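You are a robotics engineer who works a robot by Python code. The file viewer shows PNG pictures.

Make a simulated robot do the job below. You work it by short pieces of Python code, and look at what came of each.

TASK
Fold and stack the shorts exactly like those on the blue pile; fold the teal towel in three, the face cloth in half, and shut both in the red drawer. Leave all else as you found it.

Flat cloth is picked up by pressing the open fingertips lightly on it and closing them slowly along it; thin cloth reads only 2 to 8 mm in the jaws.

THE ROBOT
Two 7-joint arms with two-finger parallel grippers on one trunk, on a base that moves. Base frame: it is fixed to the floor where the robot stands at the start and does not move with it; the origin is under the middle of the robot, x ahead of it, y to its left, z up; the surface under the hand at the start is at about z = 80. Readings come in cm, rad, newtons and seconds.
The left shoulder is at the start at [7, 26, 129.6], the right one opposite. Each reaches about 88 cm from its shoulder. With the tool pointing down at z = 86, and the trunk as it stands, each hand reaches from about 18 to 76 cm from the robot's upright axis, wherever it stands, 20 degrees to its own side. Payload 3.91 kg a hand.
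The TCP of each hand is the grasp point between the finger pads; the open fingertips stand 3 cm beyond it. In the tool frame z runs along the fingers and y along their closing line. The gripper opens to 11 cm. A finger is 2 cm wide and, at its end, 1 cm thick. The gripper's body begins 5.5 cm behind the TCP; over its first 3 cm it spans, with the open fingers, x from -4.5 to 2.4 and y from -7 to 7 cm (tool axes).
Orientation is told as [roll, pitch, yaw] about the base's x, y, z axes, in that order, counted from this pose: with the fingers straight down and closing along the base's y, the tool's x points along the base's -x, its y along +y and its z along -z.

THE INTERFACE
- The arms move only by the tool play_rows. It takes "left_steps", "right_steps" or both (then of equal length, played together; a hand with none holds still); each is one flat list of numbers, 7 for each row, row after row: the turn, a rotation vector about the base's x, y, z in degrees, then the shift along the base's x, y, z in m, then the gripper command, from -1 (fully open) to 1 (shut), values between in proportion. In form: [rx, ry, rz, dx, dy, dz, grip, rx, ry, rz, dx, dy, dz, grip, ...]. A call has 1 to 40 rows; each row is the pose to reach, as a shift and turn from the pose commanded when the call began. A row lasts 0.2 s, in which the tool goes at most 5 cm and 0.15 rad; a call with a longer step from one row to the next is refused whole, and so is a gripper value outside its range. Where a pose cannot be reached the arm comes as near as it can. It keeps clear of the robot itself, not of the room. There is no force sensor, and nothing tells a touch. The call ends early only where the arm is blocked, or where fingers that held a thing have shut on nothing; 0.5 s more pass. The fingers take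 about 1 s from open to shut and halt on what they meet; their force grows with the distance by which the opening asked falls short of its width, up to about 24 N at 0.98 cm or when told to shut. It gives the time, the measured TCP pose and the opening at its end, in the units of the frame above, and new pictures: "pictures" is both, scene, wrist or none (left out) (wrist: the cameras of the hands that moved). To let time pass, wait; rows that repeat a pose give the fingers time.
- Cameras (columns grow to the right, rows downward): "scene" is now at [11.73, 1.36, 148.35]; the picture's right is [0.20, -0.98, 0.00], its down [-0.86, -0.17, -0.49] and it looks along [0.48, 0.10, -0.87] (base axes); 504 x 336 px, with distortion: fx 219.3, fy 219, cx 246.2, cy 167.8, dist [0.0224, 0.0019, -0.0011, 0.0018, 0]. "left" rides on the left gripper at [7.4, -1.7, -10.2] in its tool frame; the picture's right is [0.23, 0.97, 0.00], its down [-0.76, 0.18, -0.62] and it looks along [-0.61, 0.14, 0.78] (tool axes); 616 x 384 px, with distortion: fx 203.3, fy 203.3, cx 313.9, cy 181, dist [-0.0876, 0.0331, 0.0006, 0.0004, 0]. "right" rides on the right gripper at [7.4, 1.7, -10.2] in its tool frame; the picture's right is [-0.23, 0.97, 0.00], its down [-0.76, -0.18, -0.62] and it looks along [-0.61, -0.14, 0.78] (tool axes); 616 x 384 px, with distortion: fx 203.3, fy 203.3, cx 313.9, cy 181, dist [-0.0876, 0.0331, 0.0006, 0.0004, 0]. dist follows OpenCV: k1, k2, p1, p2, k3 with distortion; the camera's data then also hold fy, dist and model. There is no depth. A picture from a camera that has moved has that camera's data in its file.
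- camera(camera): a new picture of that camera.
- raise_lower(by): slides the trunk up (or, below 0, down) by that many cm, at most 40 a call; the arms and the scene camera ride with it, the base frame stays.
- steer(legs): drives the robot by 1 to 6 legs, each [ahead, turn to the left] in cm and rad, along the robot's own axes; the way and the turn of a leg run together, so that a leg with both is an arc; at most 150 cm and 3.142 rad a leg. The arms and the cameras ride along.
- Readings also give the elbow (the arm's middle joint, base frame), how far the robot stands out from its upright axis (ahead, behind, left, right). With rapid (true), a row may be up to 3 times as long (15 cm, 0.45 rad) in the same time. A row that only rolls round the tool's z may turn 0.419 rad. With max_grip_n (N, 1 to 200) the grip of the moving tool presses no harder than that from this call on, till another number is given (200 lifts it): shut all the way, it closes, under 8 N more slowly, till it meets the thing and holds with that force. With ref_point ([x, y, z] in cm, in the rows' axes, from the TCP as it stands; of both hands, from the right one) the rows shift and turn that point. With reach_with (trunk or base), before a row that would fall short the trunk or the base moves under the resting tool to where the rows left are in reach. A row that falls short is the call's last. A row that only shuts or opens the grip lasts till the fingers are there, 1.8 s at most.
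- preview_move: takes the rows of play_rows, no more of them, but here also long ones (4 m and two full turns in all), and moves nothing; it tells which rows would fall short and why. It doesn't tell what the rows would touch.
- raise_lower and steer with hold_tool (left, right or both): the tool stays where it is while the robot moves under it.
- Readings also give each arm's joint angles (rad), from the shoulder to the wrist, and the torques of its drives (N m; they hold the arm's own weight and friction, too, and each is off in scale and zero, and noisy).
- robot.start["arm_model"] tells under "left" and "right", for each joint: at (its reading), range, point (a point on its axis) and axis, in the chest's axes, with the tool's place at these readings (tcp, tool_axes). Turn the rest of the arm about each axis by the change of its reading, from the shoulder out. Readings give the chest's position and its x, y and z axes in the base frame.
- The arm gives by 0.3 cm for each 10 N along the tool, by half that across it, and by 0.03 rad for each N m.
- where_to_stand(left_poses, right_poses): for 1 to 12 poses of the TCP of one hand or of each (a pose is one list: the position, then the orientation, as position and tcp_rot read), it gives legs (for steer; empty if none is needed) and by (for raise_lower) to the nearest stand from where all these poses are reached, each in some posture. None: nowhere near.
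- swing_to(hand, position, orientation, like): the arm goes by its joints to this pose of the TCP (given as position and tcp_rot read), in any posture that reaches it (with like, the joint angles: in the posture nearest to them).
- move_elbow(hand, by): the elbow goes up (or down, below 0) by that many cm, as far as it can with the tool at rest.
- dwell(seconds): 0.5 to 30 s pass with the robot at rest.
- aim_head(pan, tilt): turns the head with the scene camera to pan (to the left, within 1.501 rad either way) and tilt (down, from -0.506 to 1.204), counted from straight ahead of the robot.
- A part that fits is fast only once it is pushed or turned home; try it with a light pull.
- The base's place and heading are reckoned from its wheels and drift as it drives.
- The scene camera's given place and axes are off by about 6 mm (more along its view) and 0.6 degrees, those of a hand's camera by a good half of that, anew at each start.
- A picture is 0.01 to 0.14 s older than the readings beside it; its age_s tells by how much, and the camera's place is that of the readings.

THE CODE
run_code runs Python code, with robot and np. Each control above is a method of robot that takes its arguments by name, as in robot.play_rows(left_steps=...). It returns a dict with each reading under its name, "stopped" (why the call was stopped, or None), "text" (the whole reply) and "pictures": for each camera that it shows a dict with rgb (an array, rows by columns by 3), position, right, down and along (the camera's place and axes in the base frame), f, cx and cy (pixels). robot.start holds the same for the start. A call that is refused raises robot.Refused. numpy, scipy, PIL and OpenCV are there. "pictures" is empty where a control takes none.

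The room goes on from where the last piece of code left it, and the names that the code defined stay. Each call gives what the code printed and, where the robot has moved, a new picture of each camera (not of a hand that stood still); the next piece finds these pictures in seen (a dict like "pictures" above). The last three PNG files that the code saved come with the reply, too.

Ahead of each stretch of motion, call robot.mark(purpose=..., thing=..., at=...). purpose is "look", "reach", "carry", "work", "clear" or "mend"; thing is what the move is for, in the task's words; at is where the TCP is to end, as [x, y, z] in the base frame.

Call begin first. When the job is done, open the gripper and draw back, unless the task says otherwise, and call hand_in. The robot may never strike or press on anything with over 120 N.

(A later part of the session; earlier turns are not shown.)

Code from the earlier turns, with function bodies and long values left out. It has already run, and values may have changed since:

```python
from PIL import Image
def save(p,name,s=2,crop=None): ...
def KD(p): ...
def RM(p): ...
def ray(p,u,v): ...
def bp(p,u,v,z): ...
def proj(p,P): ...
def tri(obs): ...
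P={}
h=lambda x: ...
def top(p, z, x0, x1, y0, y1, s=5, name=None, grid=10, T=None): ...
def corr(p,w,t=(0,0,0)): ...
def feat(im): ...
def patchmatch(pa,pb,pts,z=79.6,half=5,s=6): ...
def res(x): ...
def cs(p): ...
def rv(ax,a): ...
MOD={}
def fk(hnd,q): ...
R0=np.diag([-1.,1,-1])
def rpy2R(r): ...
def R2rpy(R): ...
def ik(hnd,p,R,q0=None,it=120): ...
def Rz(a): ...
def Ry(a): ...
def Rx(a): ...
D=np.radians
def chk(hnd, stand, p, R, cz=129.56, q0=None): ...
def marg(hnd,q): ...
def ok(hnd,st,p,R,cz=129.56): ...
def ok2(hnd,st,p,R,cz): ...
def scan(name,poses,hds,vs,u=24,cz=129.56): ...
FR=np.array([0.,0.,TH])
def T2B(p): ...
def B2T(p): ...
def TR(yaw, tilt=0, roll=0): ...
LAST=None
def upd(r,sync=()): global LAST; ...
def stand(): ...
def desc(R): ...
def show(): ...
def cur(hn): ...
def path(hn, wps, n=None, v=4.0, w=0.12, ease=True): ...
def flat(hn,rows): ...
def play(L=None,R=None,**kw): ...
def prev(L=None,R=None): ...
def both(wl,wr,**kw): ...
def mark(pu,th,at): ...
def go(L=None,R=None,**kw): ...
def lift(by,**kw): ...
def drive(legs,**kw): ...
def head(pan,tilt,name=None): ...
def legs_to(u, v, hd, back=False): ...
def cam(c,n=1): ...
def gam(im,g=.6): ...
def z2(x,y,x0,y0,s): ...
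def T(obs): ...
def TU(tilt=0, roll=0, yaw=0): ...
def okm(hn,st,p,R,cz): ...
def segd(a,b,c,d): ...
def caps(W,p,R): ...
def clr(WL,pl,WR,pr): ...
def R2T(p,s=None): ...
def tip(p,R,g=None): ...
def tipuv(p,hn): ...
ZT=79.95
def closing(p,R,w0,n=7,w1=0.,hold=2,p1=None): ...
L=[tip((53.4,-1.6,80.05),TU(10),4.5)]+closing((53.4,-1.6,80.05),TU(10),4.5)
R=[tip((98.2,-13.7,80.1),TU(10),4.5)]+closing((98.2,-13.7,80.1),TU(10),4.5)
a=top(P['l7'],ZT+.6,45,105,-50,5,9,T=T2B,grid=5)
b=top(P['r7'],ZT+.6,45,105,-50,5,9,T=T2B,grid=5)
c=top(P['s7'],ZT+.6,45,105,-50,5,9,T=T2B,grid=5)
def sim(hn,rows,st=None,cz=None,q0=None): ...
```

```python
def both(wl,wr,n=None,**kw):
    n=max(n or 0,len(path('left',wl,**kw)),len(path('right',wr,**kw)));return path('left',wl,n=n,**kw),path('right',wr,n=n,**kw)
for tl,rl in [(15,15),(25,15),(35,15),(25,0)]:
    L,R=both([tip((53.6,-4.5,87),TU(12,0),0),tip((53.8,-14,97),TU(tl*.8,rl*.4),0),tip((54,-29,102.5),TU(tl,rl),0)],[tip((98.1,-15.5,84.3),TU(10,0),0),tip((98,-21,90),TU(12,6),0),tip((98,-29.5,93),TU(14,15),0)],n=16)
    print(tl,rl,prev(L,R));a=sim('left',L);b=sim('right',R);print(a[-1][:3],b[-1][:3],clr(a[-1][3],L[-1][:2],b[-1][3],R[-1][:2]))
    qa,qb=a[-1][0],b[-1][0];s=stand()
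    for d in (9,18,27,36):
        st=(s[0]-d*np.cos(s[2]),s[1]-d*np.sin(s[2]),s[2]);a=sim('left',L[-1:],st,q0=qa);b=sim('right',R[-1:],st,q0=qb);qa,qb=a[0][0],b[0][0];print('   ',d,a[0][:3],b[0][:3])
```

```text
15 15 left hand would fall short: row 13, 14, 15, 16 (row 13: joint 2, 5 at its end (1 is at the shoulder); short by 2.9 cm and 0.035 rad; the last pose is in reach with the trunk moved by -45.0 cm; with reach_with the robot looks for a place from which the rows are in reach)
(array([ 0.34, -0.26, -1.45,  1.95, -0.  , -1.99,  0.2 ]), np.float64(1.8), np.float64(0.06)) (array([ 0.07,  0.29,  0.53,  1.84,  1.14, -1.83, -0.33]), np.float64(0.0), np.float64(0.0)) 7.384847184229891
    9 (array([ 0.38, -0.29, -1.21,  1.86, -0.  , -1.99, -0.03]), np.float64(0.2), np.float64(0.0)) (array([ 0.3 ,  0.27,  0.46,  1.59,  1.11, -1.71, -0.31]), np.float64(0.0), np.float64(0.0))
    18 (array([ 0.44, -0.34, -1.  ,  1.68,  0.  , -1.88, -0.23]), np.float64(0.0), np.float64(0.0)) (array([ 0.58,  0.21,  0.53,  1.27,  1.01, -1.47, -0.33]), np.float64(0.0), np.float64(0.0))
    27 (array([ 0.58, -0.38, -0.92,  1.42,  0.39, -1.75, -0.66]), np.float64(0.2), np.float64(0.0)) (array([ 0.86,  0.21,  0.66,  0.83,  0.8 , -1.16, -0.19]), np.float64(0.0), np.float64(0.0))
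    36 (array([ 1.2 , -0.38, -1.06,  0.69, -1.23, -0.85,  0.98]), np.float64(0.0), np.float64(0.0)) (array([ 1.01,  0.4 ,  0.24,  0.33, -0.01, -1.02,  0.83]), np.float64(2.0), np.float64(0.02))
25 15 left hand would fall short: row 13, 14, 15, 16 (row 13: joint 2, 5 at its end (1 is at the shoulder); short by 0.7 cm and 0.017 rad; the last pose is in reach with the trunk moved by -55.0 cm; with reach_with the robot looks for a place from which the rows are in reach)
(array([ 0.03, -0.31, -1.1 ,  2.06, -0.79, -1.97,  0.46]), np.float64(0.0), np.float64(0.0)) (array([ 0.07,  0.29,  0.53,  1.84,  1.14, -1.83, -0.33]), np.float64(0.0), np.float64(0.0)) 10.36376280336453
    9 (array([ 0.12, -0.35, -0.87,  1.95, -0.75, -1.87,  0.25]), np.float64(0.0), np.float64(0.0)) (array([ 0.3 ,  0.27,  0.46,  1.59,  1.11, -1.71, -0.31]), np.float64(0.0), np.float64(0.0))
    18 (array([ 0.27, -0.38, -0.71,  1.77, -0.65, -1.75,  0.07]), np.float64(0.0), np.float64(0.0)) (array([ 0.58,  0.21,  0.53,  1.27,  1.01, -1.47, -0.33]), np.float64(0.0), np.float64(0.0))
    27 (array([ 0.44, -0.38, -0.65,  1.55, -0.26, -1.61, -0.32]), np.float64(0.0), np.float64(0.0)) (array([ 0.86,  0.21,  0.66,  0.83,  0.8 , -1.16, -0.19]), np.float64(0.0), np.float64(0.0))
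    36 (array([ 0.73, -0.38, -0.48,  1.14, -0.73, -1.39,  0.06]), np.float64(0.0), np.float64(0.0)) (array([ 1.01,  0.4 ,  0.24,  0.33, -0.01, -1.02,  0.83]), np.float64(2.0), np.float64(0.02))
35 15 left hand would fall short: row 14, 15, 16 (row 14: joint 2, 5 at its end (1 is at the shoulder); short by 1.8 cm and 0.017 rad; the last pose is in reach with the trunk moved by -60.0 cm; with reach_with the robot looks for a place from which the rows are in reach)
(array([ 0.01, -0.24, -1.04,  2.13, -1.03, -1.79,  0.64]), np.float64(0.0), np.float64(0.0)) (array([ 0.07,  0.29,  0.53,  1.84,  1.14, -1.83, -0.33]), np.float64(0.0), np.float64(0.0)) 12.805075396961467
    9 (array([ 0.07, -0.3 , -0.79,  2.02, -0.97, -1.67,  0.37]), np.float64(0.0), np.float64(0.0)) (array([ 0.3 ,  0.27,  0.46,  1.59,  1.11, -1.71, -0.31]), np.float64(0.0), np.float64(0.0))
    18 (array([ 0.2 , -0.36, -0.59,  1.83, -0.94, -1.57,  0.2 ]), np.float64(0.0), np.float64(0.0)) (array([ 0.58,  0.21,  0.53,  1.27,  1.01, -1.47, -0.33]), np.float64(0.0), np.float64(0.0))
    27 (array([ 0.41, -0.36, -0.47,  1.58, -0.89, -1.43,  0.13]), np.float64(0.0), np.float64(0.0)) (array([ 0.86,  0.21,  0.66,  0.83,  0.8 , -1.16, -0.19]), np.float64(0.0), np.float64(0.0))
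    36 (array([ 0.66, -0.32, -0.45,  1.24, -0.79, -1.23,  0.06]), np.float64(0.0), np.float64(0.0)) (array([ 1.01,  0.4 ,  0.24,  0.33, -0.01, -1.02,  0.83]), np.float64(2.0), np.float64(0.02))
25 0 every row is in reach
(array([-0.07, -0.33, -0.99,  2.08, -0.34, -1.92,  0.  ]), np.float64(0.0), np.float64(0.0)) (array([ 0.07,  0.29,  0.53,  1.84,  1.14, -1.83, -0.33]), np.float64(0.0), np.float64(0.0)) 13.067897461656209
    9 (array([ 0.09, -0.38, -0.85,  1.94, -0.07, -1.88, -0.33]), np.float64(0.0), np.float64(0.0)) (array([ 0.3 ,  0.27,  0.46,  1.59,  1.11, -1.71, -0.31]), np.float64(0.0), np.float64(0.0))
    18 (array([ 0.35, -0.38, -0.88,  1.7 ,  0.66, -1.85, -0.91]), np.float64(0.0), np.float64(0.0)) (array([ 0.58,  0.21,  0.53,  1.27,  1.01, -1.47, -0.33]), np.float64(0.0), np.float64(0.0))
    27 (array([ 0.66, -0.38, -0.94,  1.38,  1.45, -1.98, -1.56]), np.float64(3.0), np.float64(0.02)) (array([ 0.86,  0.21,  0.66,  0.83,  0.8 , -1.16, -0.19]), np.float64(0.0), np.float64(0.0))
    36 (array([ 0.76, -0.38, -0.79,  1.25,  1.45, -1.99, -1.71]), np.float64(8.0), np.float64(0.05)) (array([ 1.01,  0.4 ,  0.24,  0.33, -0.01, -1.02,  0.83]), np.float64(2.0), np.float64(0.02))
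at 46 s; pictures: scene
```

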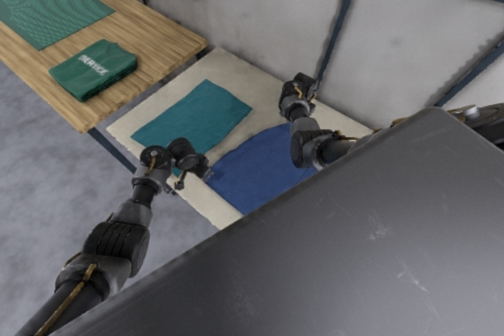

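```python
s=stand()
for vl,vr in [(-26,-28),(-22,-26)]:
  for tl,rl in [(30,12),(35,20)]:
    L,R=both([tip((53.6,-4.5,87),TU(12,0),0),tip((53.8,-13,96.5),TU(tl*.8,rl*.4),0),tip((54,vl,102),TU(tl,rl),0)],[tip((98.1,-15.5,84.3),TU(10,0),0),tip((98,-20.5,89.5),TU(15,3),0),tip((98,vr,93),TU(22,8),0)],n=16)
    print(vl,tl,rl,prev(L,R)[:100]);a=sim('left',L);b=sim('right',R)
    qa,qb=a[-1][0],b[-1][0]
    for d in (8,16,24,30,34):
        st=(s[0]-d*np.cos(s[2]),s[1]-d*np.sin(s[2]),s[2]);a=sim('left',L[-1:],st,q0=qa);b=sim('right',R[-1:],st,q0=qb);qa,qb=a[0][0],b[0][0]
        if d>=24:
            print('   ',d,a[0][0],a[0][1],b[0][0],b[0][1])
            for re_ in (20,35):
                E=[tip(np.array((54,vl,102))*(1-t)+t*np.array((53.6,-57,82.5)),TU(tl+(22-tl)*t,rl+(re_-rl)*t),0) for t in np.linspace(0,1,6)]
                F=[tip(np.array((98,vr,93))*(1-t)+t*np.array((98,-45,82.5)),TU(22-5*t,8+(re_-8)*t),0) for t in np.linspace(0,1,6)]
                a2=sim('left',E,st,q0=qa);b2=sim('right',F,st,q0=qb);print('        end',re_,a2[-1][0],a2[-1][1],b2[-1][1],round(clr(a2[-1][3],E[-1][:2],b2[-1][3],F[-1][:2])))
```

```text
-26 30 12 left hand would fall short: row 15, 16 (row 15: joint 2, 5 at its end (1 is at the shoulder); short 
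    24 [ 0.34 -0.38 -0.64  1.63  0.1  -1.57 -0.69] 0.4 [ 0.73  0.22  0.34  0.95  0.86 -1.22 -0.01] 0.0
        end 20 [ 0.29 -0.36 -1.89  1.23  0.54 -1.34  0.06] 0.0 0.0 7
        end 35 [ 0.44 -0.38 -2.17  1.26  0.54 -1.46  0.27] 3.0 0.0 13
    30 [ 0.6  -0.38 -0.37  1.3  -0.92 -1.41  0.14] 0.0 [ 0.97  0.26  0.37  0.47  0.64 -0.98  0.21] 0.0
        end 20 [ 0.47 -0.35 -1.76  1.22 -0.15 -1.3   0.65] 0.0 0.0 6
        end 35 [ 0.47 -0.38 -2.06  1.18  0.47 -1.38  0.24] 1.7 0.0 10
    34 [ 0.72 -0.36 -0.38  1.12 -0.85 -1.3   0.1 ] 0.0 [ 1.13  0.38 -0.09  0.09  0.   -0.9   1.01] 1.3
        end 20 [ 0.47 -0.34 -1.66  1.17 -0.1  -1.25  0.51] 0.0 2.5 18
        end 35 [ 0.49 -0.38 -1.97  1.12  0.41 -1.32  0.23] 1.2 3.1 20
-26 35 20 left hand would fall short: row 14, 15, 16 (row 14: joint 2, 5 at its end (1 is at the shoulder); sh
    24 [ 0.56 -0.19 -0.72  1.6  -1.04 -1.3   0.55] 0.0 [ 0.73  0.22  0.34  0.95  0.86 -1.22 -0.01] 0.0
        end 20 [ 0.44 -0.38 -1.89  1.27 -0.18 -1.38  0.81] 0.0 0.0 7
        end 35 [ 0.48 -0.38 -2.16  1.28  0.31 -1.47  0.49] 2.9 0.0 13
    30 [ 0.7  -0.17 -0.75  1.4  -0.92 -1.15  0.47] 0.0 [ 0.97  0.26  0.37  0.47  0.64 -0.98  0.21] 0.0
        end 20 [ 0.49 -0.36 -1.77  1.22 -0.22 -1.3   0.73] 0.0 0.0 6
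        end 35 [ 0.47 -0.38 -2.06  1.18  0.47 -1.38  0.24] 1.7 0.0 10
    34 [ 0.79 -0.17 -0.76  1.25 -0.85 -1.04  0.4 ] 0.0 [ 1.13  0.38 -0.09  0.09  0.   -0.9   1.01] 1.3
        end 20 [ 0.5  -0.35 -1.68  1.17 -0.2  -1.24  0.62] 0.0 2.5 18
        end 35 [ 0.49 -0.38 -1.97  1.12  0.41 -1.32  0.23] 1.2 3.1 20
-22 30 12 every row is in reach
    24 [ 0.57 -0.38 -0.33  1.38 -1.18 -1.45  0.35] 0.0 [ 0.78  0.21  0.34  0.85  0.81 -1.17  0.05] 0.0
        end 20 [ 0.44 -0.38 -1.89  1.27 -0.18 -1.38  0.81] 0.0 0.0 6
        end 35 [ 0.44 -0.38 -2.18  1.26  0.58 -1.46  0.23] 3.0 0.0 12
    30 [ 0.75 -0.31 -0.42  1.13 -1.01 -1.25  0.28] 0.0 [ 1.09  0.31  0.25  0.19  0.45 -0.88  0.47] 0.0
        end 20 [ 0.48 -0.35 -1.76  1.22 -0.19 -1.3   0.7 ] 0.0 0.0 7
        end 35 [ 0.47 -0.38 -2.06  1.18  0.47 -1.38  0.24] 1.7 0.0 11
    34 [ 0.87 -0.3  -0.45  0.93 -0.89 -1.12  0.19] 0.0 [ 1.03  0.38 -0.08  0.32 -0.01 -1.03  1.04] 2.7
        end 20 [ 0.49 -0.34 -1.67  1.17 -0.15 -1.24  0.57] 0.0 2.5 18
        end 35 [ 0.49 -0.38 -1.97  1.12  0.41 -1.32  0.23] 1.2 0.0 12
-22 35 20 left hand would fall short: row 15, 16 (row 15: joint 2, 5 at its end (1 is at the shoulder); short 
    24 [ 0.6  -0.18 -0.66  1.52 -0.99 -1.24  0.44] 0.0 [ 0.78  0.21  0.34  0.85  0.81 -1.17  0.05] 0.0
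        end 20 [ 0.44 -0.38 -1.89  1.27 -0.18 -1.38  0.81] 0.0 0.0 6
        end 35 [ 0.48 -0.38 -2.16  1.28  0.31 -1.46  0.49] 2.9 0.0 13
    30 [ 0.74 -0.17 -0.69  1.29 -0.87 -1.09  0.35] 0.0 [ 1.09  0.31  0.25  0.19  0.45 -0.88  0.47] 0.0
        end 20 [ 0.47 -0.35 -1.76  1.22 -0.15 -1.3   0.65] 0.0 0.0 7
        end 35 [ 0.47 -0.38 -2.06  1.18  0.47 -1.38  0.24] 1.7 0.0 11
    34 [ 0.83 -0.18 -0.7   1.11 -0.8  -0.98  0.27] 0.0 [ 1.03  0.38 -0.08  0.32 -0.01 -1.03  1.04] 2.7
        end 20 [ 0.48 -0.34 -1.67  1.17 -0.14 -1.25  0.55] 0.0 2.5 18
        end 35 [ 0.49 -0.38 -1.97  1.12  0.41 -1.32  0.23] 1.2 0.0 12
at 46 s; pictures: scene
```

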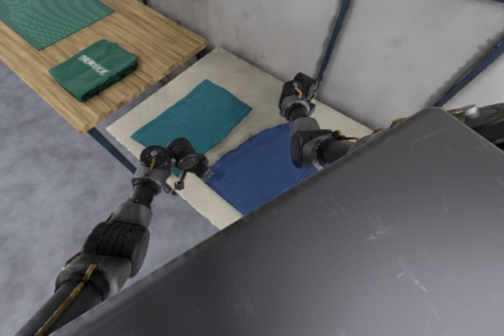

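```python
vl,vr,tl,rl=-22,-26,30,12
L,R=both([tip((53.6,-4.5,87),TU(12,0),0),tip((53.8,-13,96.5),TU(tl*.8,rl*.4),0),tip((54,vl,102),TU(tl,rl),0)],[tip((98.1,-15.5,84.3),TU(10,0),0),tip((98,-20.5,89.5),TU(15,3),0),tip((98,vr,93),TU(22,8),0)],n=16)
mark('work','shorts',(97,-26,96))
r=go(L,R)
```

```text
t 50.9 stopped None stand [ 30.2 -46.2  71.5] chest z 138.61
  left [ 52.49 -22.48 104.55] [-6.8 29.4 13.7] w 0.26 err [-0.01  0.06  0.01] q [ 1.46 -0.38 -1.91  2.06 -1.32 -0.79  2.68] elb [ 34.24  -4.74 133.7 ] tq [10.48 -0.59  9.22  1.64 -0.05 -0.27  0.11]
  right [ 96.91 -26.43  95.72] [-3.  21.7  8.3] w 0.31 err [ 0.03 -0.05 -0.03] q [ 0.03  0.43  0.16  1.83  1.15 -1.72  0.02] elb [ 73.74 -49.36 104.5 ] tq [12.44 12.19  2.64  5.31 -0.22  0.62  0.03]
at 51 s; pictures: scene, right, left
```

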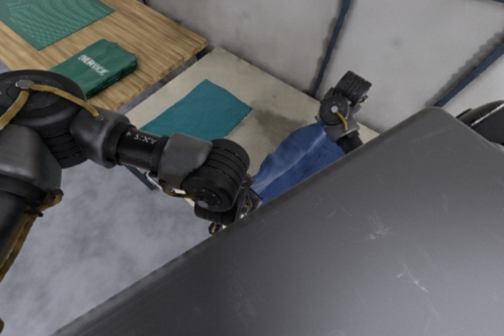

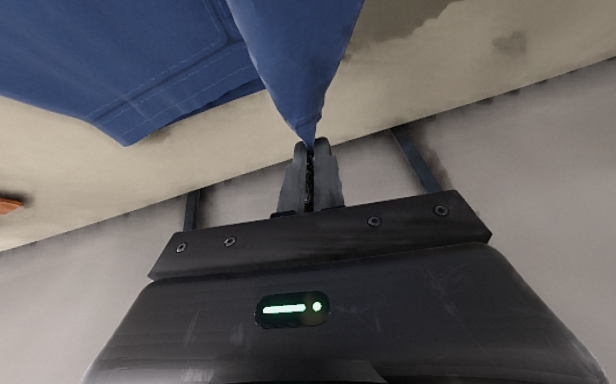

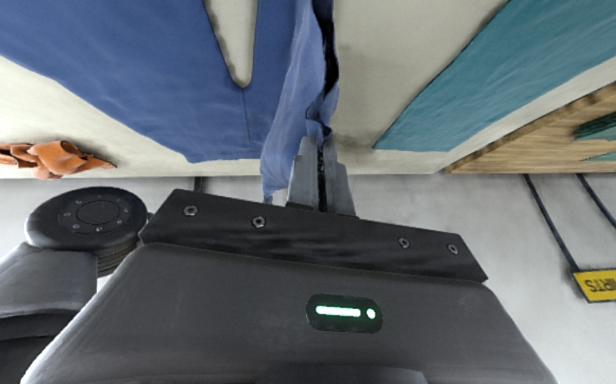

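```python
mark('work','shorts',(97,-26,96))
r=drive([[-26,0]],hold_tool='both')
```

```text
t 57.9 stopped None stand [ 22.  -71.5  71.6] chest z 138.6
  left [ 52.47 -22.8  104.52] [-6.7 29.3 13.7] w 0.26 err [-0.03 -0.26 -0.02] q [ 1.46 -0.08 -1.82  1.37 -0.81 -0.34  1.62] elb [ 16.84 -23.07 133.6 ] tq [17.81 -0.73  9.5   0.8   0.92  0.1   0.05]
  right [ 96.83 -26.6   95.65] [-3.1 21.9  8.6] w 0.31 err [-0.05 -0.21 -0.1 ] q [ 0.83  0.24  0.3   0.73  0.69 -1.13  0.2 ] elb [ 67.26 -48.56 116.1 ] tq [31.85  7.3  -0.96  6.77 -0.12  0.59 -0.03]
at 58 s; pictures: scene
```

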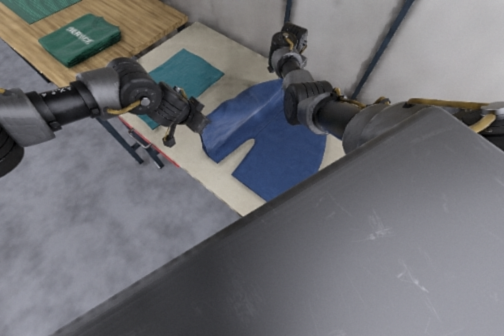

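```python
P['l10']=cam('left',2);P['r10']=cam('right',2);P['s10']=cam('scene',3)
a=top(P['l10'],ZT+.6,45,105,-68,-13,9,T=T2B,grid=5);b=top(P['r10'],ZT+.6,45,105,-68,-13,9,T=T2B,grid=5);c=top(P['s10'],ZT+.6,45,105,-68,-13,9,T=T2B,grid=5)
Image.fromarray(gam(np.hstack([a,b,c]),.7)).save('a.png')
save(gam(np.hstack([P['l10']['rgb'][:230,230:400],P['r10']['rgb'][:230,230:400]]),.7),'b.png',4)
```

```text
at 59 s; pictures: a.png, b.png
```

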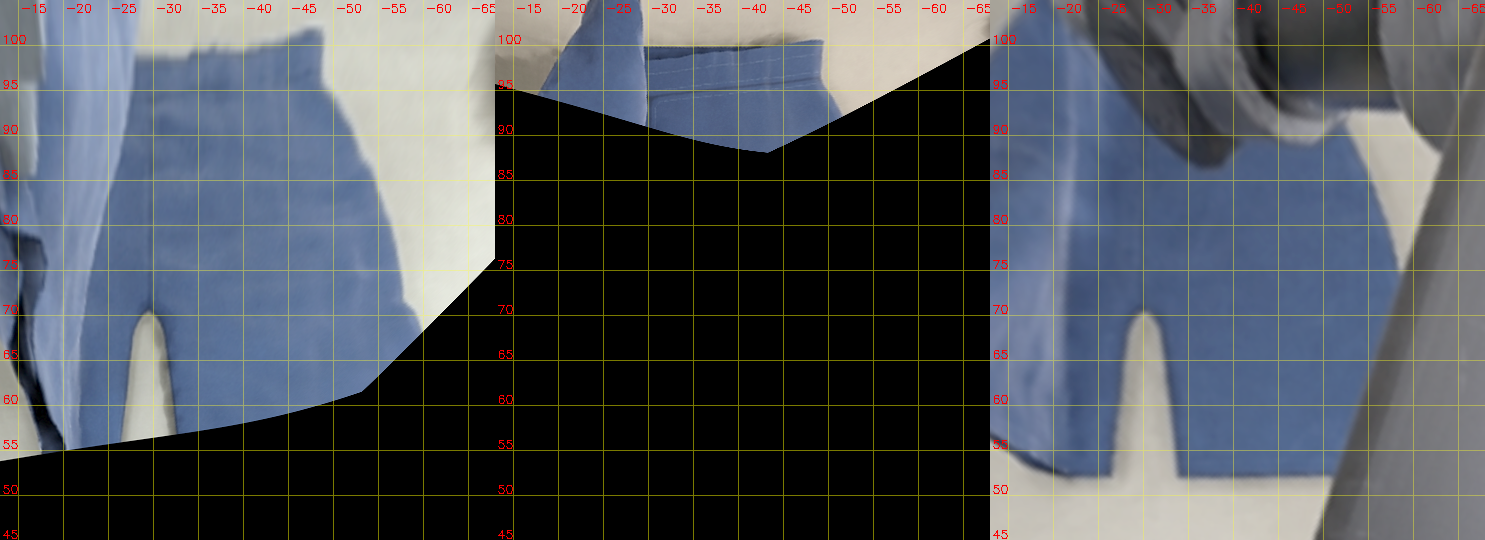

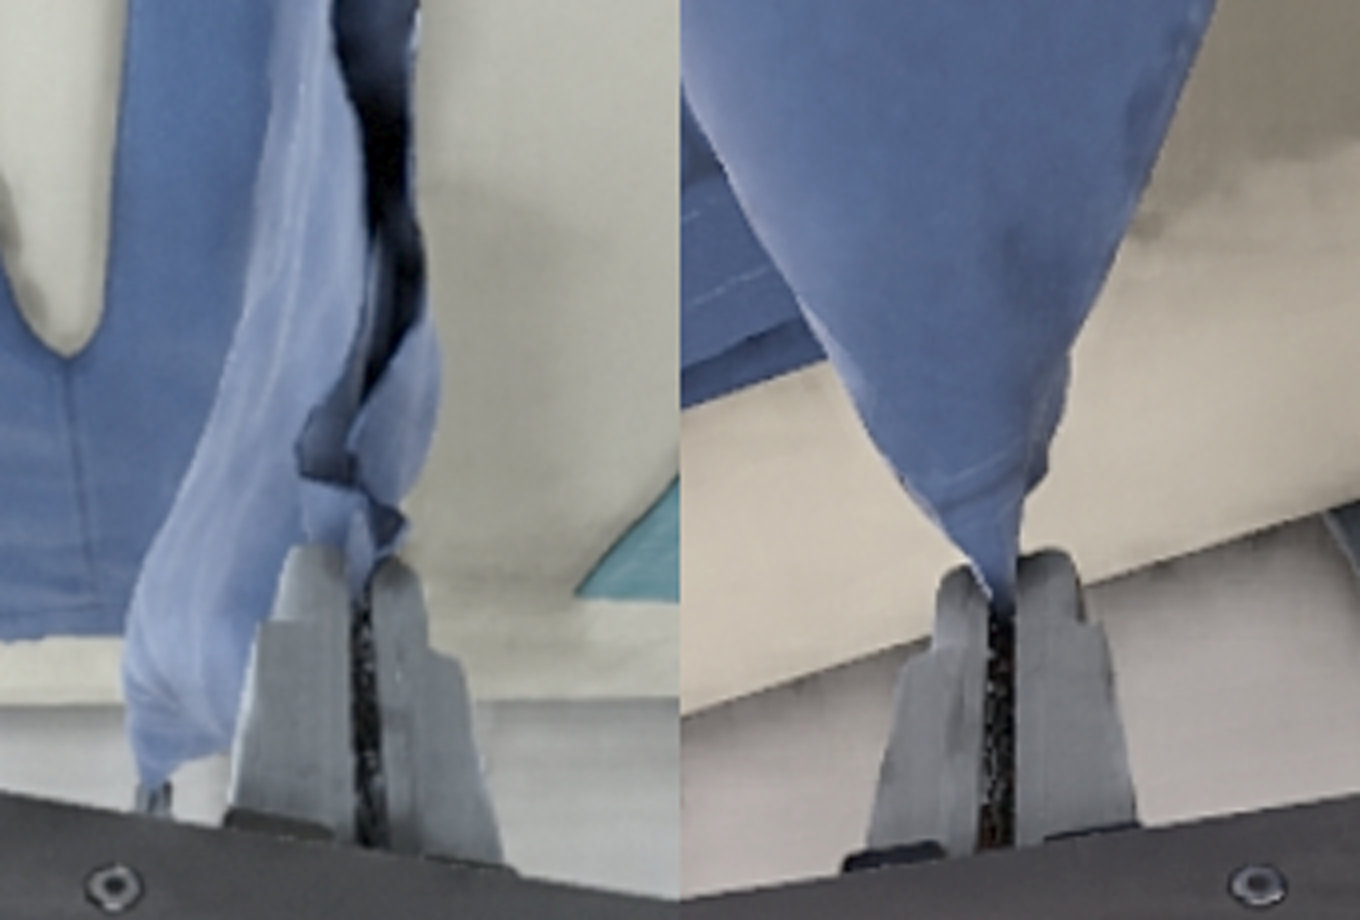

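```python
L,R=both([tip((54,-33,103),TU(27,18),0),tip((54,-47,95),TU(22,25),0),tip((54,-57,85.5),TU(18,30),0)],[tip((98.1,-32,94),TU(20,14),0),tip((98.2,-40,89.5),TU(17,24),0),tip((98.3,-46,84),TU(15,33),0)],n=16)
mark('work','shorts',(98,-49,84))
r=go(L,R)
if r:
    P['l11']=cam('left',2);P['r11']=cam('right',2)
    a=top(P['l11'],ZT+.6,40,70,-72,-42,20,T=T2B,grid=5);b=top(P['r11'],ZT+.6,80,110,-60,-30,20,T=T2B,grid=5);Image.fromarray(gam(np.hstack([a,b]),.7)).save('b.png')
```

```text
NOT PLAYED: left hand would fall short: row 8, 9, 10, 11, 12, 13, 14, 15, 16 (row 8: the arm would meet the robot's body; short by 1.4 cm and 0.017 rad; no clear posture reaches the last pose from here; with reach_with the robot looks for a place from which the rows are in reach)
at 59 s; pictures: scene
```

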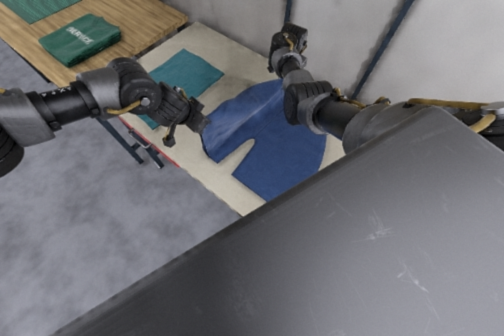

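```python
for tl,rl in [(30,15),(38,15),(38,0),(30,0),(18,10)]:
    L,R=both([tip((54,-33,103),TU(32,12),0),tip((54,-47,95),TU(tl+3,rl),0),tip((54,-57,85.5),TU(tl,rl),0)],[tip((98.1,-32,94),TU(20,14),0),tip((98.2,-40,89.5),TU(17,24),0),tip((98.3,-46,84),TU(15,33),0)],n=16)
    t=prev(L,R);print(tl,rl,t[:190])
print([np.round(x[0],1) for x in L])
def pose(p): return [float(x) for x in T2B(p[0])]+[float(x) for x in R2rpy(Rz(FR[2])@p[1])]
w=robot.where_to_stand(left_poses=[pose(tip((54,-42,99),TU(27,18))),pose(tip((54,-60,83),TU(20,25)))],right_poses=[pose(tip((98,-37,92),TU(20,20))),pose(tip((98,-48,83),TU(15,30)))]);print(w['text'])
```

```text
30 15 left hand would fall short: row 12, 13, 14, 15, 16 (row 12: the arm would meet the robot's body; short by 2.4 cm and 0.017 rad; the last pose is in reach with the trunk moved by -65.0 cm; wi
38 15 left hand would fall short: row 14, 15, 16 (row 14: the arm would meet the robot's body; short by 0.7 cm and 0.0 rad; the last pose is in reach with the trunk moved by -70.0 cm; with reach_w
38 0 every row is in reach
30 0 left hand would fall short: row 14, 15, 16 (row 14: the arm would meet the robot's body; short by 0.5 cm and 0.0 rad; the last pose is in reach with the trunk moved by -60.0 cm; with reach_w
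18 10 left hand would fall short: row 10, 11, 12, 13, 14, 15, 16 (row 10: the arm would meet the robot's body; short by 2.2 cm and 0.035 rad; no clear posture reaches the last pose from here; it d
[array([ 52.5, -23.5, 104.8]), array([ 52.4, -25.8, 105.1]), array([ 52.4, -28.7, 105.4]), array([ 52.4, -31.5, 105.5]), array([ 52.4, -34.2, 105.5]), array([ 52.5, -36.9, 104.8]), array([ 52.6, -39.5, 103.6]), array([ 52.7, -42. , 101.9]), array([ 52.8, -44.4, 100.1]), array([ 52.9, -46.8,  98.3]), array([ 53. , -49.1,  96.6]), array([ 53. , -51.2,  94.7]), array([ 53. , -53.4,  92.8]), array([ 53.1, -55.4,  90.7]), array([ 53.1, -56.9,  89. ]), array([ 53.1, -57.5,  88.3])]
legs: [[0.0, -1.571], [7.5, 0.0], [0.0, 1.309]]
by: -10.0
at 59 s; pictures: scene
```

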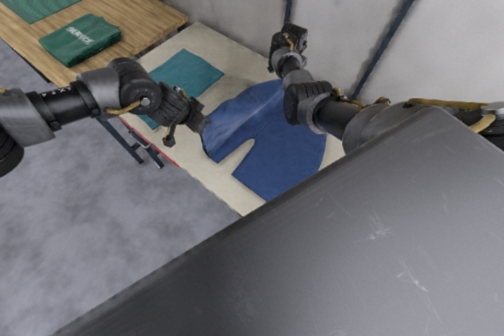

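```python
for tl,rl in [(38,0),(42,0),(38,-10),(44,-8),(32,-15)]:
    L,R=both([tip((54,-33,103),TU(32,8),0),tip((54,-47,95),TU(tl,rl/2),0),tip((53.8,-57,85.5),TU(tl,rl),0),tip((53.6,-61,82.3),TU(tl,rl),0)],[tip((98.1,-32,94),TU(20,14),0),tip((98.2,-40,89.5),TU(17,24),0),tip((98.3,-46,84),TU(15,33),0),tip((98.3,-48.5,82.3),TU(15,33),0)],n=20)
    t=prev(L,R);print(tl,rl,t[:130])
```

```text
38 0 left hand would fall short: row 18, 19, 20 (row 18: the arm would meet the robot's body; short by 0.6 cm and 0.0 rad; the last pos
42 0 left hand would fall short: row 19, 20 (row 19: the arm would meet the robot's body; short by 1.0 cm and 0.0 rad; the last pose is
38 -10 left hand would fall short: row 20 (row 20: the arm would meet the robot's body; short by 0.4 cm and 0.0 rad; the last pose is in 
44 -8 every row is in reach
32 -15 left hand would fall short: row 19, 20 (row 19: the arm would meet the robot's body; short by 1.0 cm and 0.0 rad; the last pose is
at 59 s; pictures: scene
```

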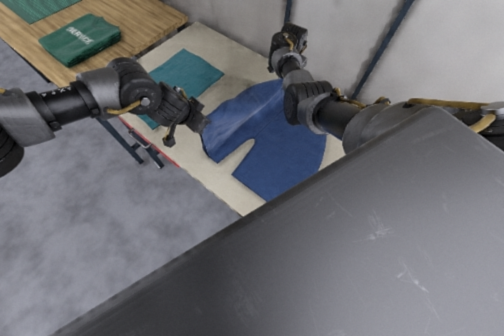

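```python
tl,rl=44,-8
L,R=both([tip((54,-33,103),TU(33,7),0),tip((54,-47,95),TU(tl,rl/2),0),tip((53.8,-57,85.5),TU(tl,rl),0)],[tip((98.1,-32,94),TU(20,14),0),tip((98.2,-40,89.5),TU(17,24),0),tip((98.3,-46,84),TU(15,33),0)],n=17)
mark('work','shorts',(98,-49,84))
r=go(L,R)
if r:
    P['l11']=cam('left',2);P['r11']=cam('right',2)
    a=top(P['l11'],ZT+.6,40,70,-72,-42,20,T=T2B,grid=5);b=top(P['r11'],ZT+.6,80,110,-60,-30,20,T=T2B,grid=5);Image.fromarray(gam(np.hstack([a,b]),.7)).save('b.png')
```

```text
t 63.4 stopped None stand [ 22.  -71.5  71.6] chest z 138.56
  left [ 51.71 -57.03  87.65] [  7.8  43.3 -11.2] w 0.26 err [-0.   -0.33  0.01] q [ 0.81 -0.2  -2.09  1.53 -0.13 -0.74  1.42] elb [ 17.18 -35.49 112.3 ] tq [ 7.96 -7.29  7.73  6.61  1.12  0.76  0.15]
  right [ 97.47 -47.79  86.42] [-8.5 12.9 33.7] w 0.31 err [-0.06 -0.21 -0.01] q [ 0.64  0.1   1.53  1.28  0.08 -1.29 -0.31] elb [ 62.32 -53.68 108.7 ] tq [19.68  9.08 -3.82  5.3  -1.38  0.08 -0.05]
at 64 s; pictures: scene, right, left, b.png
```

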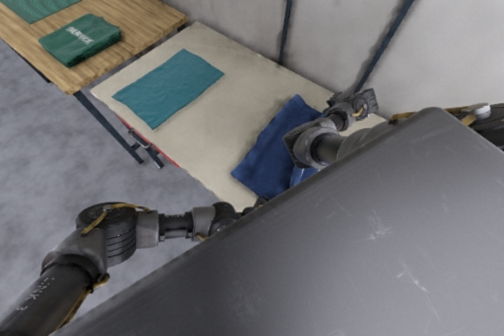

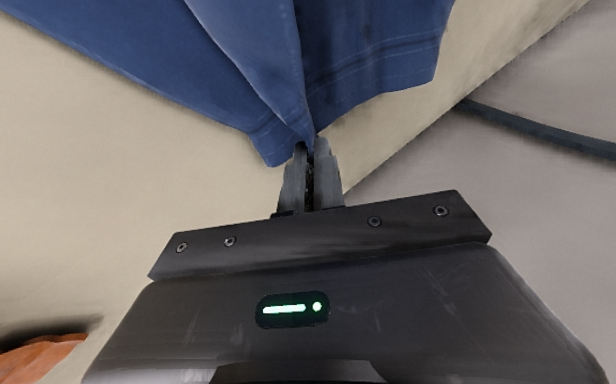

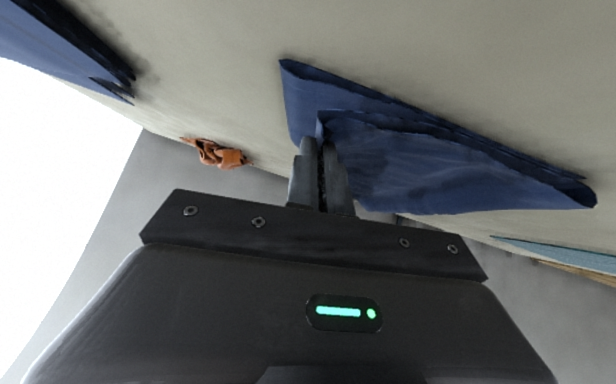

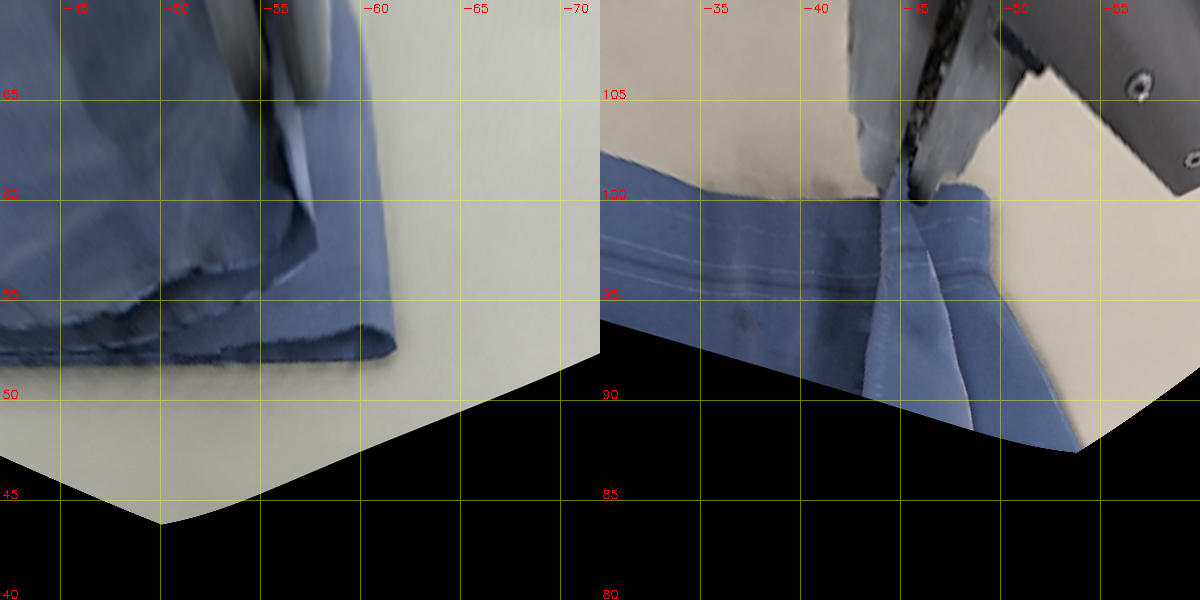

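```python
L,R=both([tip((54,-60,83.5),TU(44,-8),0),tip((54,-61,82.2),TU(44,-9),0)],[tip((98.6,-48.3,83),TU(15,36),0),tip((98.7,-49.2,82.0),TU(15,38),0)],v=2)
r=go(L,R)
if r:
    P['l11']=cam('left',2);P['r11']=cam('right',2);P['s11']=cam('scene',2)
    a=top(P['l11'],ZT+1,40,70,-67,-27,15,T=T2B,grid=5);b=top(P['r11'],ZT+1,80,110,-60,-20,15,T=T2B,grid=5);Image.fromarray(gam(np.hstack([a,b]),.7)).save('b.png')
    top(P['s11'],ZT+1,45,105,-68,-13,9,'a.png',T=T2B,grid=5)
```

```text
t 65.1 stopped None stand [ 22.  -71.5  71.6] chest z 138.55
  left [ 51.92 -60.98  84.37] [  8.7  43.1 -12.3] w 0.26 err [ 0.01 -0.32  0.04] q [ 0.64 -0.21 -2.07  1.41 -0.05 -0.72  1.23] elb [ 16.13 -40.27 108.5 ] tq [ 5.6  -9.57  6.54  7.77  0.62  0.74  0.16]
  right [ 97.85 -51.16  84.26] [-9.2 11.8 38.8] w 0.31 err [-0.07 -0.18 -0.02] q [ 0.67  0.17  1.77  1.21 -0.06 -1.32 -0.4 ] elb [ 64.56 -54.72 109.2 ] tq [18.14 10.63 -4.32  4.54 -1.2   0.07  0.05]
at 65 s; pictures: scene, right, left, b.png, a.png
```

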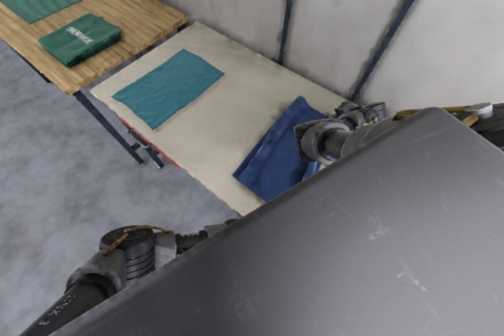

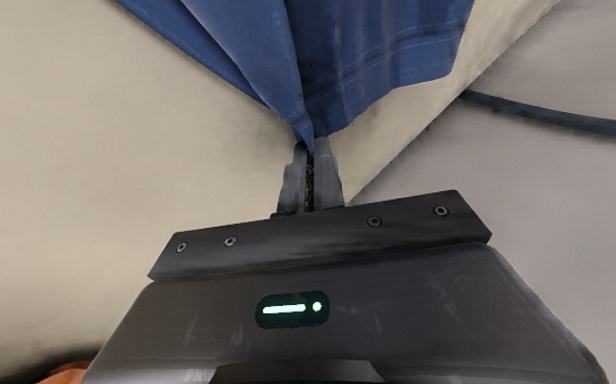

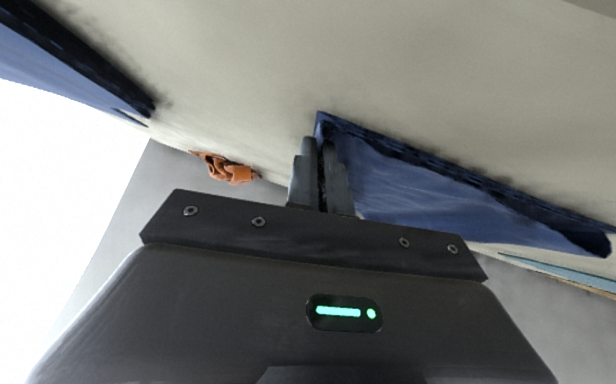

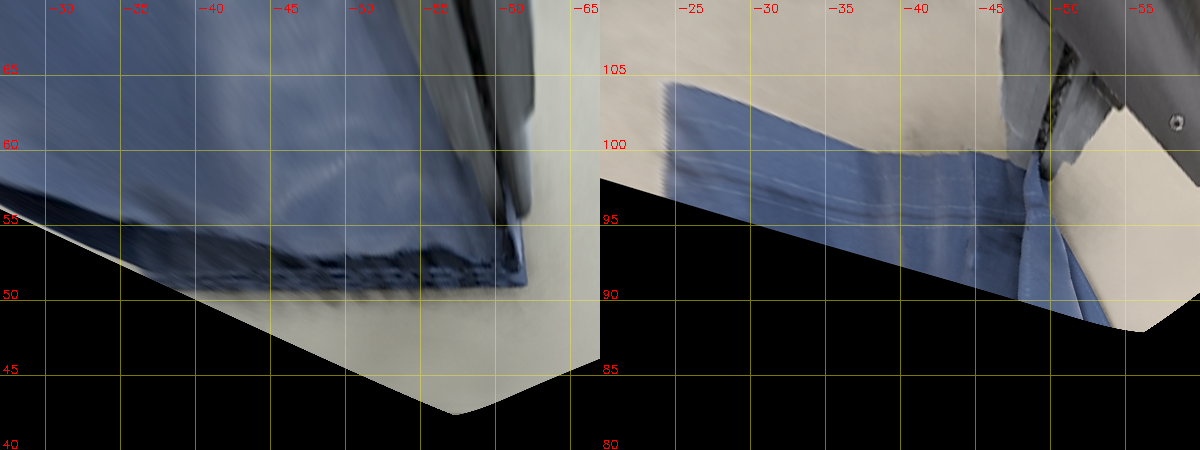

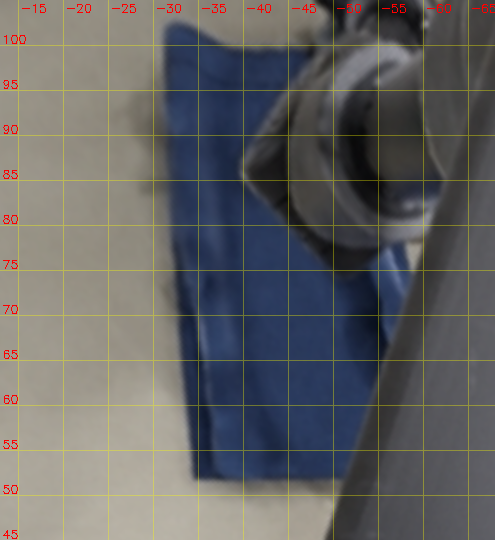

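```python
mark('clear','shorts',(96,-56,92))
L=[tip((54,-61,82.2),TU(44,-9),2.2)];R=[tip((98.7,-49.3,82.2),TU(15,38),2.2)]
play(L,R)
L,R=both([tip((52,-61,85),TU(44,-9),2.5),tip((50,-56,90),TU(42,-5),3)],[tip((98.5,-51.5,85),TU(15,36),2.5),tip((97,-54,91),TU(18,20),3)])
r=go(L,R)
P['s12']=cam('scene',2);top(P['s12'],ZT+1,45,105,-68,-13,9,'a.png',T=T2B,grid=5)
```

```text
t 67.9 stopped None stand [ 22.  -71.5  71.6] chest z 138.55
  left [ 47.9  -56.08  92.26] [ 4.8 41.8 -7.1] w 3.04 err [-0.09 -0.28  0.04] q [ 0.77 -0.07 -1.9   1.78 -0.34 -0.95  1.36] elb [ 12.91 -34.07 111.  ] tq [ 8.59 -5.93  8.08  7.07  0.97  0.55  0.1 ]
  right [ 96.   -55.23  93.65] [-6.6 16.9 21. ] w 3.07 err [-0.07 -0.26 -0.03] q [ 0.39  0.09  1.18  1.66  0.17 -1.56 -0.08] elb [ 59.72 -60.44 104.4 ] tq [16.1  10.08 -2.21  5.91 -0.77  0.3  -0.06]
at 68 s; pictures: scene, right, left, a.png
```

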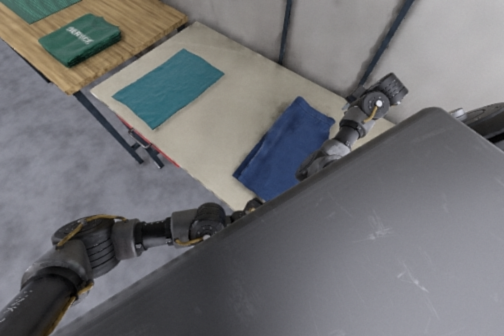

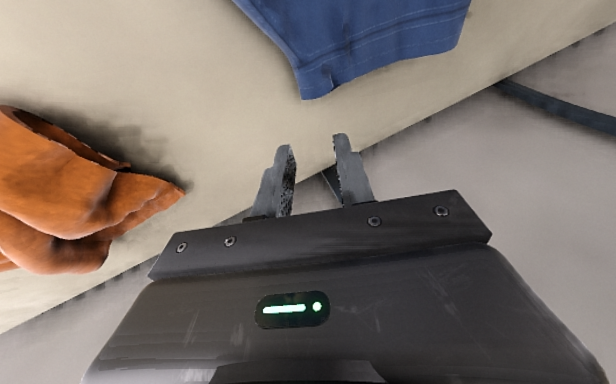

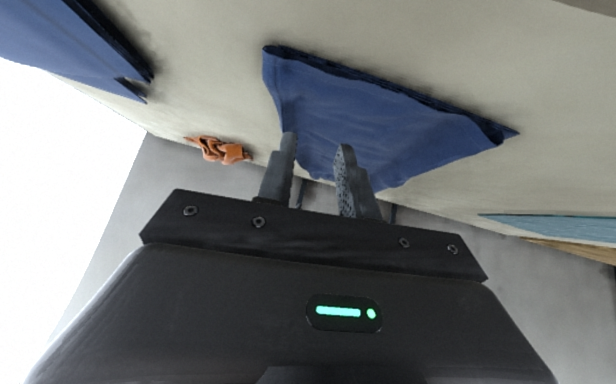

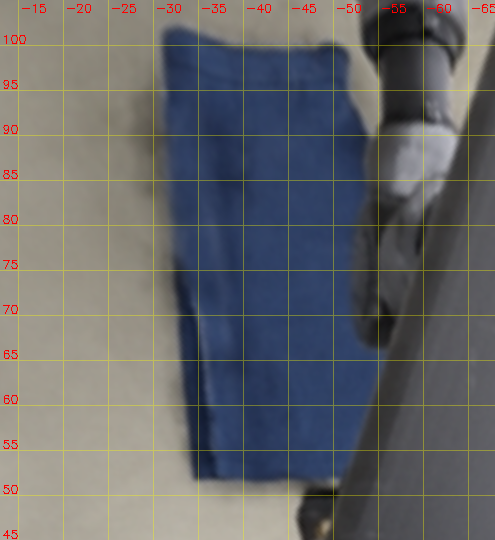

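```python
mark('reach','shorts',(72.4,-35,88))
r=drive([[0,D(-42)]],hold_tool='both')
p=head(-0.1,1.1,'s13');top(p,ZT+1,40,115,-115,-20,9,'a.png',T=T2B,grid=5)
```

```text
t 73.0 stopped None stand [ 22.2 -71.4  40.9] chest z 138.63
  left [ 47.69 -55.69  92.24] [ 5.8 41.8 -7. ] w 3.04 err [-0.31  0.12  0.02] q [ 0.96  0.11 -2.35  2.04  0.61 -1.29  1.27] elb [ 31.35 -26.14 115.1 ] tq [ 9.91 -1.79  6.52  6.61  0.76  0.44  0.12]
  right [ 95.65 -53.87  93.6 ] [-5.5 16.9 20.8] w 3.07 err [-0.42  1.1  -0.08] q [ 0.57 -0.07  0.38  1.24  0.25 -1.33  0.15] elb [ 60.79 -70.31 108.4 ] tq [28.18  1.49 -1.93  6.3  -0.48  0.49  0.03]
at 74 s; pictures: scene, right, left, a.png
```

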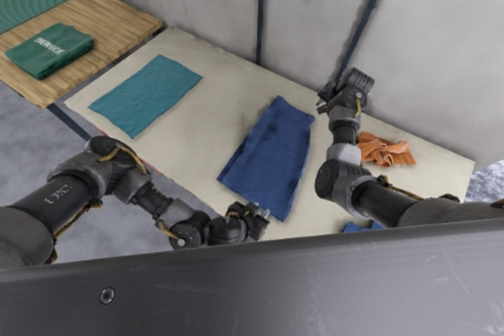

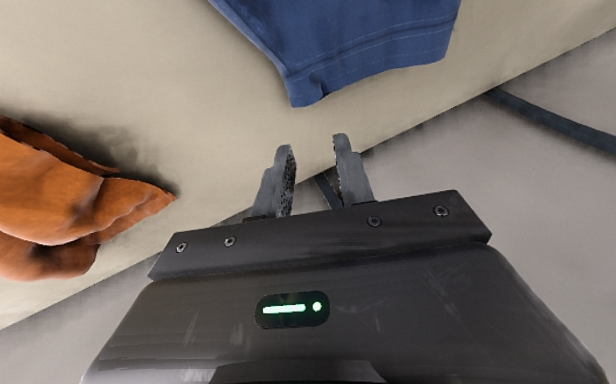

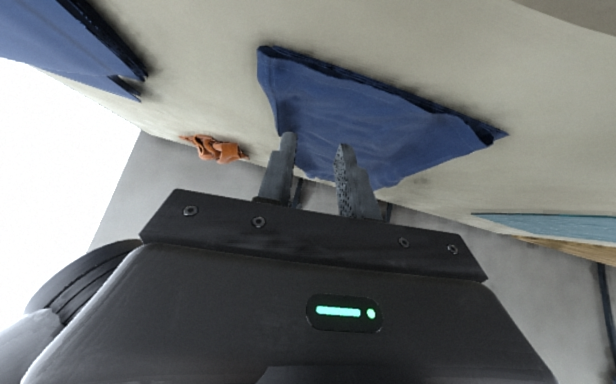

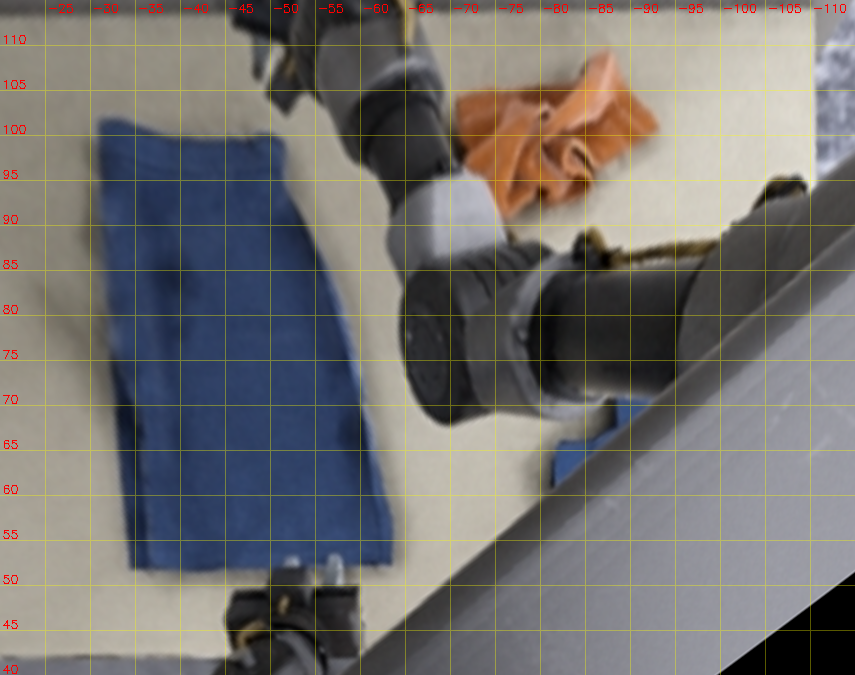

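```python
print(r['text'][-900:])
upd(LAST,sync=('left','right'))
def TV(tilt=0,roll=0): return TR(-90,tilt,roll)
for yaw in (-90,90):
  for tl in (0,15):
    Rr=TR(yaw,tl*(1 if yaw>0 else -1))
    L,R=both([tip((60,-42,90),TR(yaw/2,20),6),tip((72.4,-36.5,87),Rr,8)],[tip((72.4,-56.5,87),Rr,8)])
    print(yaw,tl,prev(L,R)[:420]);print(sim('left',L)[-1][:2],sim('right',R)[-1][:2])
```

```text
t: 73.0
left_position: [27.68, -67.89, 92.24]
left_tcp_rot: [-0.122, -0.73, -0.22]
left_width: 3.04
left_joint angles: [0.96, 0.108, -2.351, 2.039, 0.609, -1.288, 1.272]
left_joint torques: [9.91, -1.79, 6.52, 6.61, 0.76, 0.44, 0.12]
left_elbow: [21.5, -34.7, 115.1]
right_position: [73.77, -81.3, 93.6]
right_tcp_rot: [0.363, -0.295, -0.417]
right_width: 3.07
right_joint angles: [0.574, -0.065, 0.384, 1.237, 0.246, -1.33, 0.154]
right_joint torques: [28.18, 1.49, -1.93, 6.3, -0.48, 0.49, 0.03]
right_elbow: [35.5, -85.9, 108.4]
trunk travel left (down, up): [-89.6, 4.4]
robot x, y, heading: [-1.47, -74.71, 0.393]
stands out: [71.0, 28.0, 36.0, 42.0]
chest position: [-1.68, -74.57, 138.63]
chest axes: [[0.9235, 0.3836, -0.0002], [-0.3836, 0.9235, -0.0001], [0.0001, 0.0002, 1.0]]
head pan, tilt: [-0.548, 1.098]
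cut short: leg 1
-90 0 left hand would fall short: row 16, 17, 18 (row 16: joint 2, 3 at its end (1 is at the shoulder); short by 1.1 cm and 0.052 rad; the last pose is in reach with the trunk moved by -20.0 cm; with reach_with the robot looks for a place from which the rows are in reach)
(array([ 1.37, -0.38, -2.55,  0.64, -0.7 ,  0.5 ,  0.67]), np.float64(2.9)) (array([ 0.35,  0.2 , -0.65,  1.6 ,  1.09, -1.99,  1.82]), np.float64(0.0))
-90 15 left hand would fall short: row 18, 19, 20 (row 18: the arm would meet the robot's body; short by 1.5 cm and 0.105 rad; no clear posture reaches the last pose from here; it does with the base 10.0 cm ahead and 0.0 to the left and the trunk moved by -15.0; it does with the tool turned by [-0.157, -0.471, -0.14] rad about the base axes; with reach_with the robot looks for a place from which the rows are in reach)
(array([ 0.85, -0.38, -0.73,  0.51, -0.32, -1.36, -1.22]), np.float64(1.0)) (array([ 0.21,  0.07, -0.34,  1.71,  1.27, -1.85,  1.39]), np.float64(0.0))
90 0 left hand would fall short: row 12, 13, 14, 15, 16, 17, 18 (row 12: the arm would meet the robot's body; short by 0.9 cm and 0.052 rad; the last pose is in reach with the trunk moved by -20.0 cm; with reach_with the robot looks for a place from which the rows are in reach)
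(array([ 0.96, -0.38, -0.42,  0.29, -0.47, -1.25,  1.86]), np.float64(1.2)) (array([ 0.21, -0.11,  0.07,  1.68, -0.37, -1.9 , -0.55]), np.float64(0.0))
90 15 left hand would fall short: row 15, 16, 17 (row 15: the arm would meet the robot's body; short by 2.0 cm and 0.105 rad; no clear posture reaches the last pose from here; it does with the base 30.0 cm ahead and 0.0 to the left; it does with the tool turned by [-0.157, -0.471, -0.14] rad about the base axes; with reach_with the robot looks for a place from which the rows are in reach)
right hand would fall short: row 1
(array([ 0.85, -0.38, -0.73,  0.51, -0.32, -1.36,  1.92]), np.float64(1.0)) (array([ 0.16, -0.3 ,  0.44,  1.79, -0.5 , -1.76, -0.79]), np.float64(0.0))
at 74 s; pictures: scene
```

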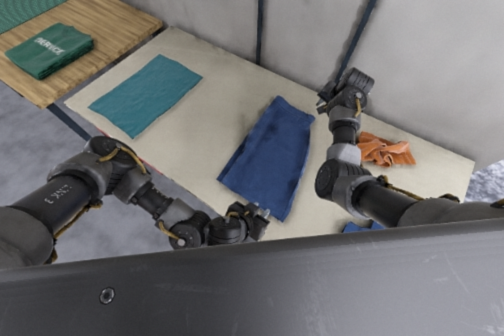

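```python
r=drive([[0,D(-21)]])
rng=np.random.default_rng(0)
def sols(hn,st,p,R,cz=None,N=25):
    cz=cz or LAST['chest position'][2];m=MOD[hn];out=[]
    for i in range(N):
        q0=np.array([rng.uniform(0,1.2),rng.uniform(-.2,.8),rng.uniform(-1.5,.8),rng.uniform(.6,1.8),rng.uniform(-.8,.8),rng.uniform(-1.8,-.6),rng.uniform(-2.5,2.5)])
        q,ep,er,W=chk(hn,st,p,R,cz,q0)
        if ep<.2 and er<.02: out.append((marg(hn,q),q,W))
    return sorted(out,key=lambda x:-x[0])
def TF(psi,tilt,yaw0): return Rz(D(psi))@Ry(D(-tilt))@Rz(D(yaw0))@R0
for y0 in (-90,90):
    for nm,st,pl,pr,Rr in [('pick',stand(),(72.4,-36.5,80.3),(72.4,-56.5,80.3),TF(0,0,y0)),('lift',stand(),(72.4,-36.5,112),(72.4,-56.5,112),TF(0,45,y0)),
        ('lay0',(18,-143,D(55)),(51,-84,108),(71,-84,108),TF(90,45,y0)),('lay1',(18,-143,D(55)),(51,-107,85),(71,-107,85),TF(90,40,y0))]:
        o=[]
        for hn,p in (('left',pl),('right',pr)):
            s_=sols(hn,st,*tip(p,Rr)[:2],N=12);o.append((round(s_[0][0],2),s_[0][1]) if s_ else None)
        print(y0,nm,o)
```

```text
t 76.0 stopped None stand [ 21.6 -71.3  19.8] chest z 138.63
  left [ 51.54 -65.92  92.21] [-15.1  41.8  -7. ] w 3.04 err [0. 0. 0.] q [ 0.96  0.11 -2.35  2.04  0.61 -1.29  1.27] elb [ 46.87 -32.58 115.1 ] tq [10.18 -1.49  6.9   6.42  0.76  0.63  0.21]
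  right [ 96.99 -81.28  93.63] [-26.5  16.9  20.8] w 3.07 err [0. 0. 0.] q [ 0.57 -0.07  0.38  1.24  0.25 -1.33  0.15] elb [ 58.47 -84.26 108.4 ] tq [27.27  2.25 -1.96  6.42 -0.45  0.44  0.02]
-90 pick [(np.float64(0.38), array([ 0.64, -0.02, -0.21,  0.79, -0.62, -1.39, -1.12])), (np.float64(0.22), array([ 0.47, -0.18, -0.38,  1.02, -0.37, -1.52,  2.71]))]
-90 lift [(np.float64(0.43), array([ 1.57,  0.66, -1.74,  2.09, -0.95, -0.75,  0.87])), None]
-90 lay0 [(np.float64(0.16), array([ 0.94,  0.01, -1.07,  1.38,  0.04, -1.85, -0.13])), (np.float64(0.23), array([ 0.85, -0.17,  0.23,  1.07, -0.63, -1.21,  1.5 ]))]
-90 lay1 [(np.float64(0.18), array([ 0.64, -0.23, -1.5 ,  1.08, -0.02, -1.68,  0.44])), (np.float64(0.69), array([ 0.4 ,  0.54, -0.58,  1.41, -0.69, -0.52,  2.31]))]
90 pick [(np.float64(0.34), array([ 0.59, -0.06, -0.17,  0.87, -0.35, -1.45,  1.74])), (np.float64(0.27), array([ 0.58, -0.14, -0.43,  0.88, -0.89, -1.41,  0.09]))]
90 lift [(np.float64(0.26), array([ 0.39, -0.1 , -0.2 ,  2.1 ,  0.46, -1.75,  1.02])), None]
90 lay0 [(np.float64(0.15), array([ 0.99,  0.02, -1.24,  1.35,  0.48, -1.86,  2.71])), (np.float64(0.74), array([ 1.37,  0.34, -1.5 ,  1.06, -0.68, -0.19, -0.05]))]
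90 lay1 [(np.float64(0.17), array([ 0.65, -0.23, -1.45,  1.07, -0.24, -1.68, -2.53])), (np.float64(1.06), array([ 0.77,  0.72, -1.37,  1.45, -0.36, -0.35, -0.4 ]))]
at 76 s; pictures: scene, right, left
```

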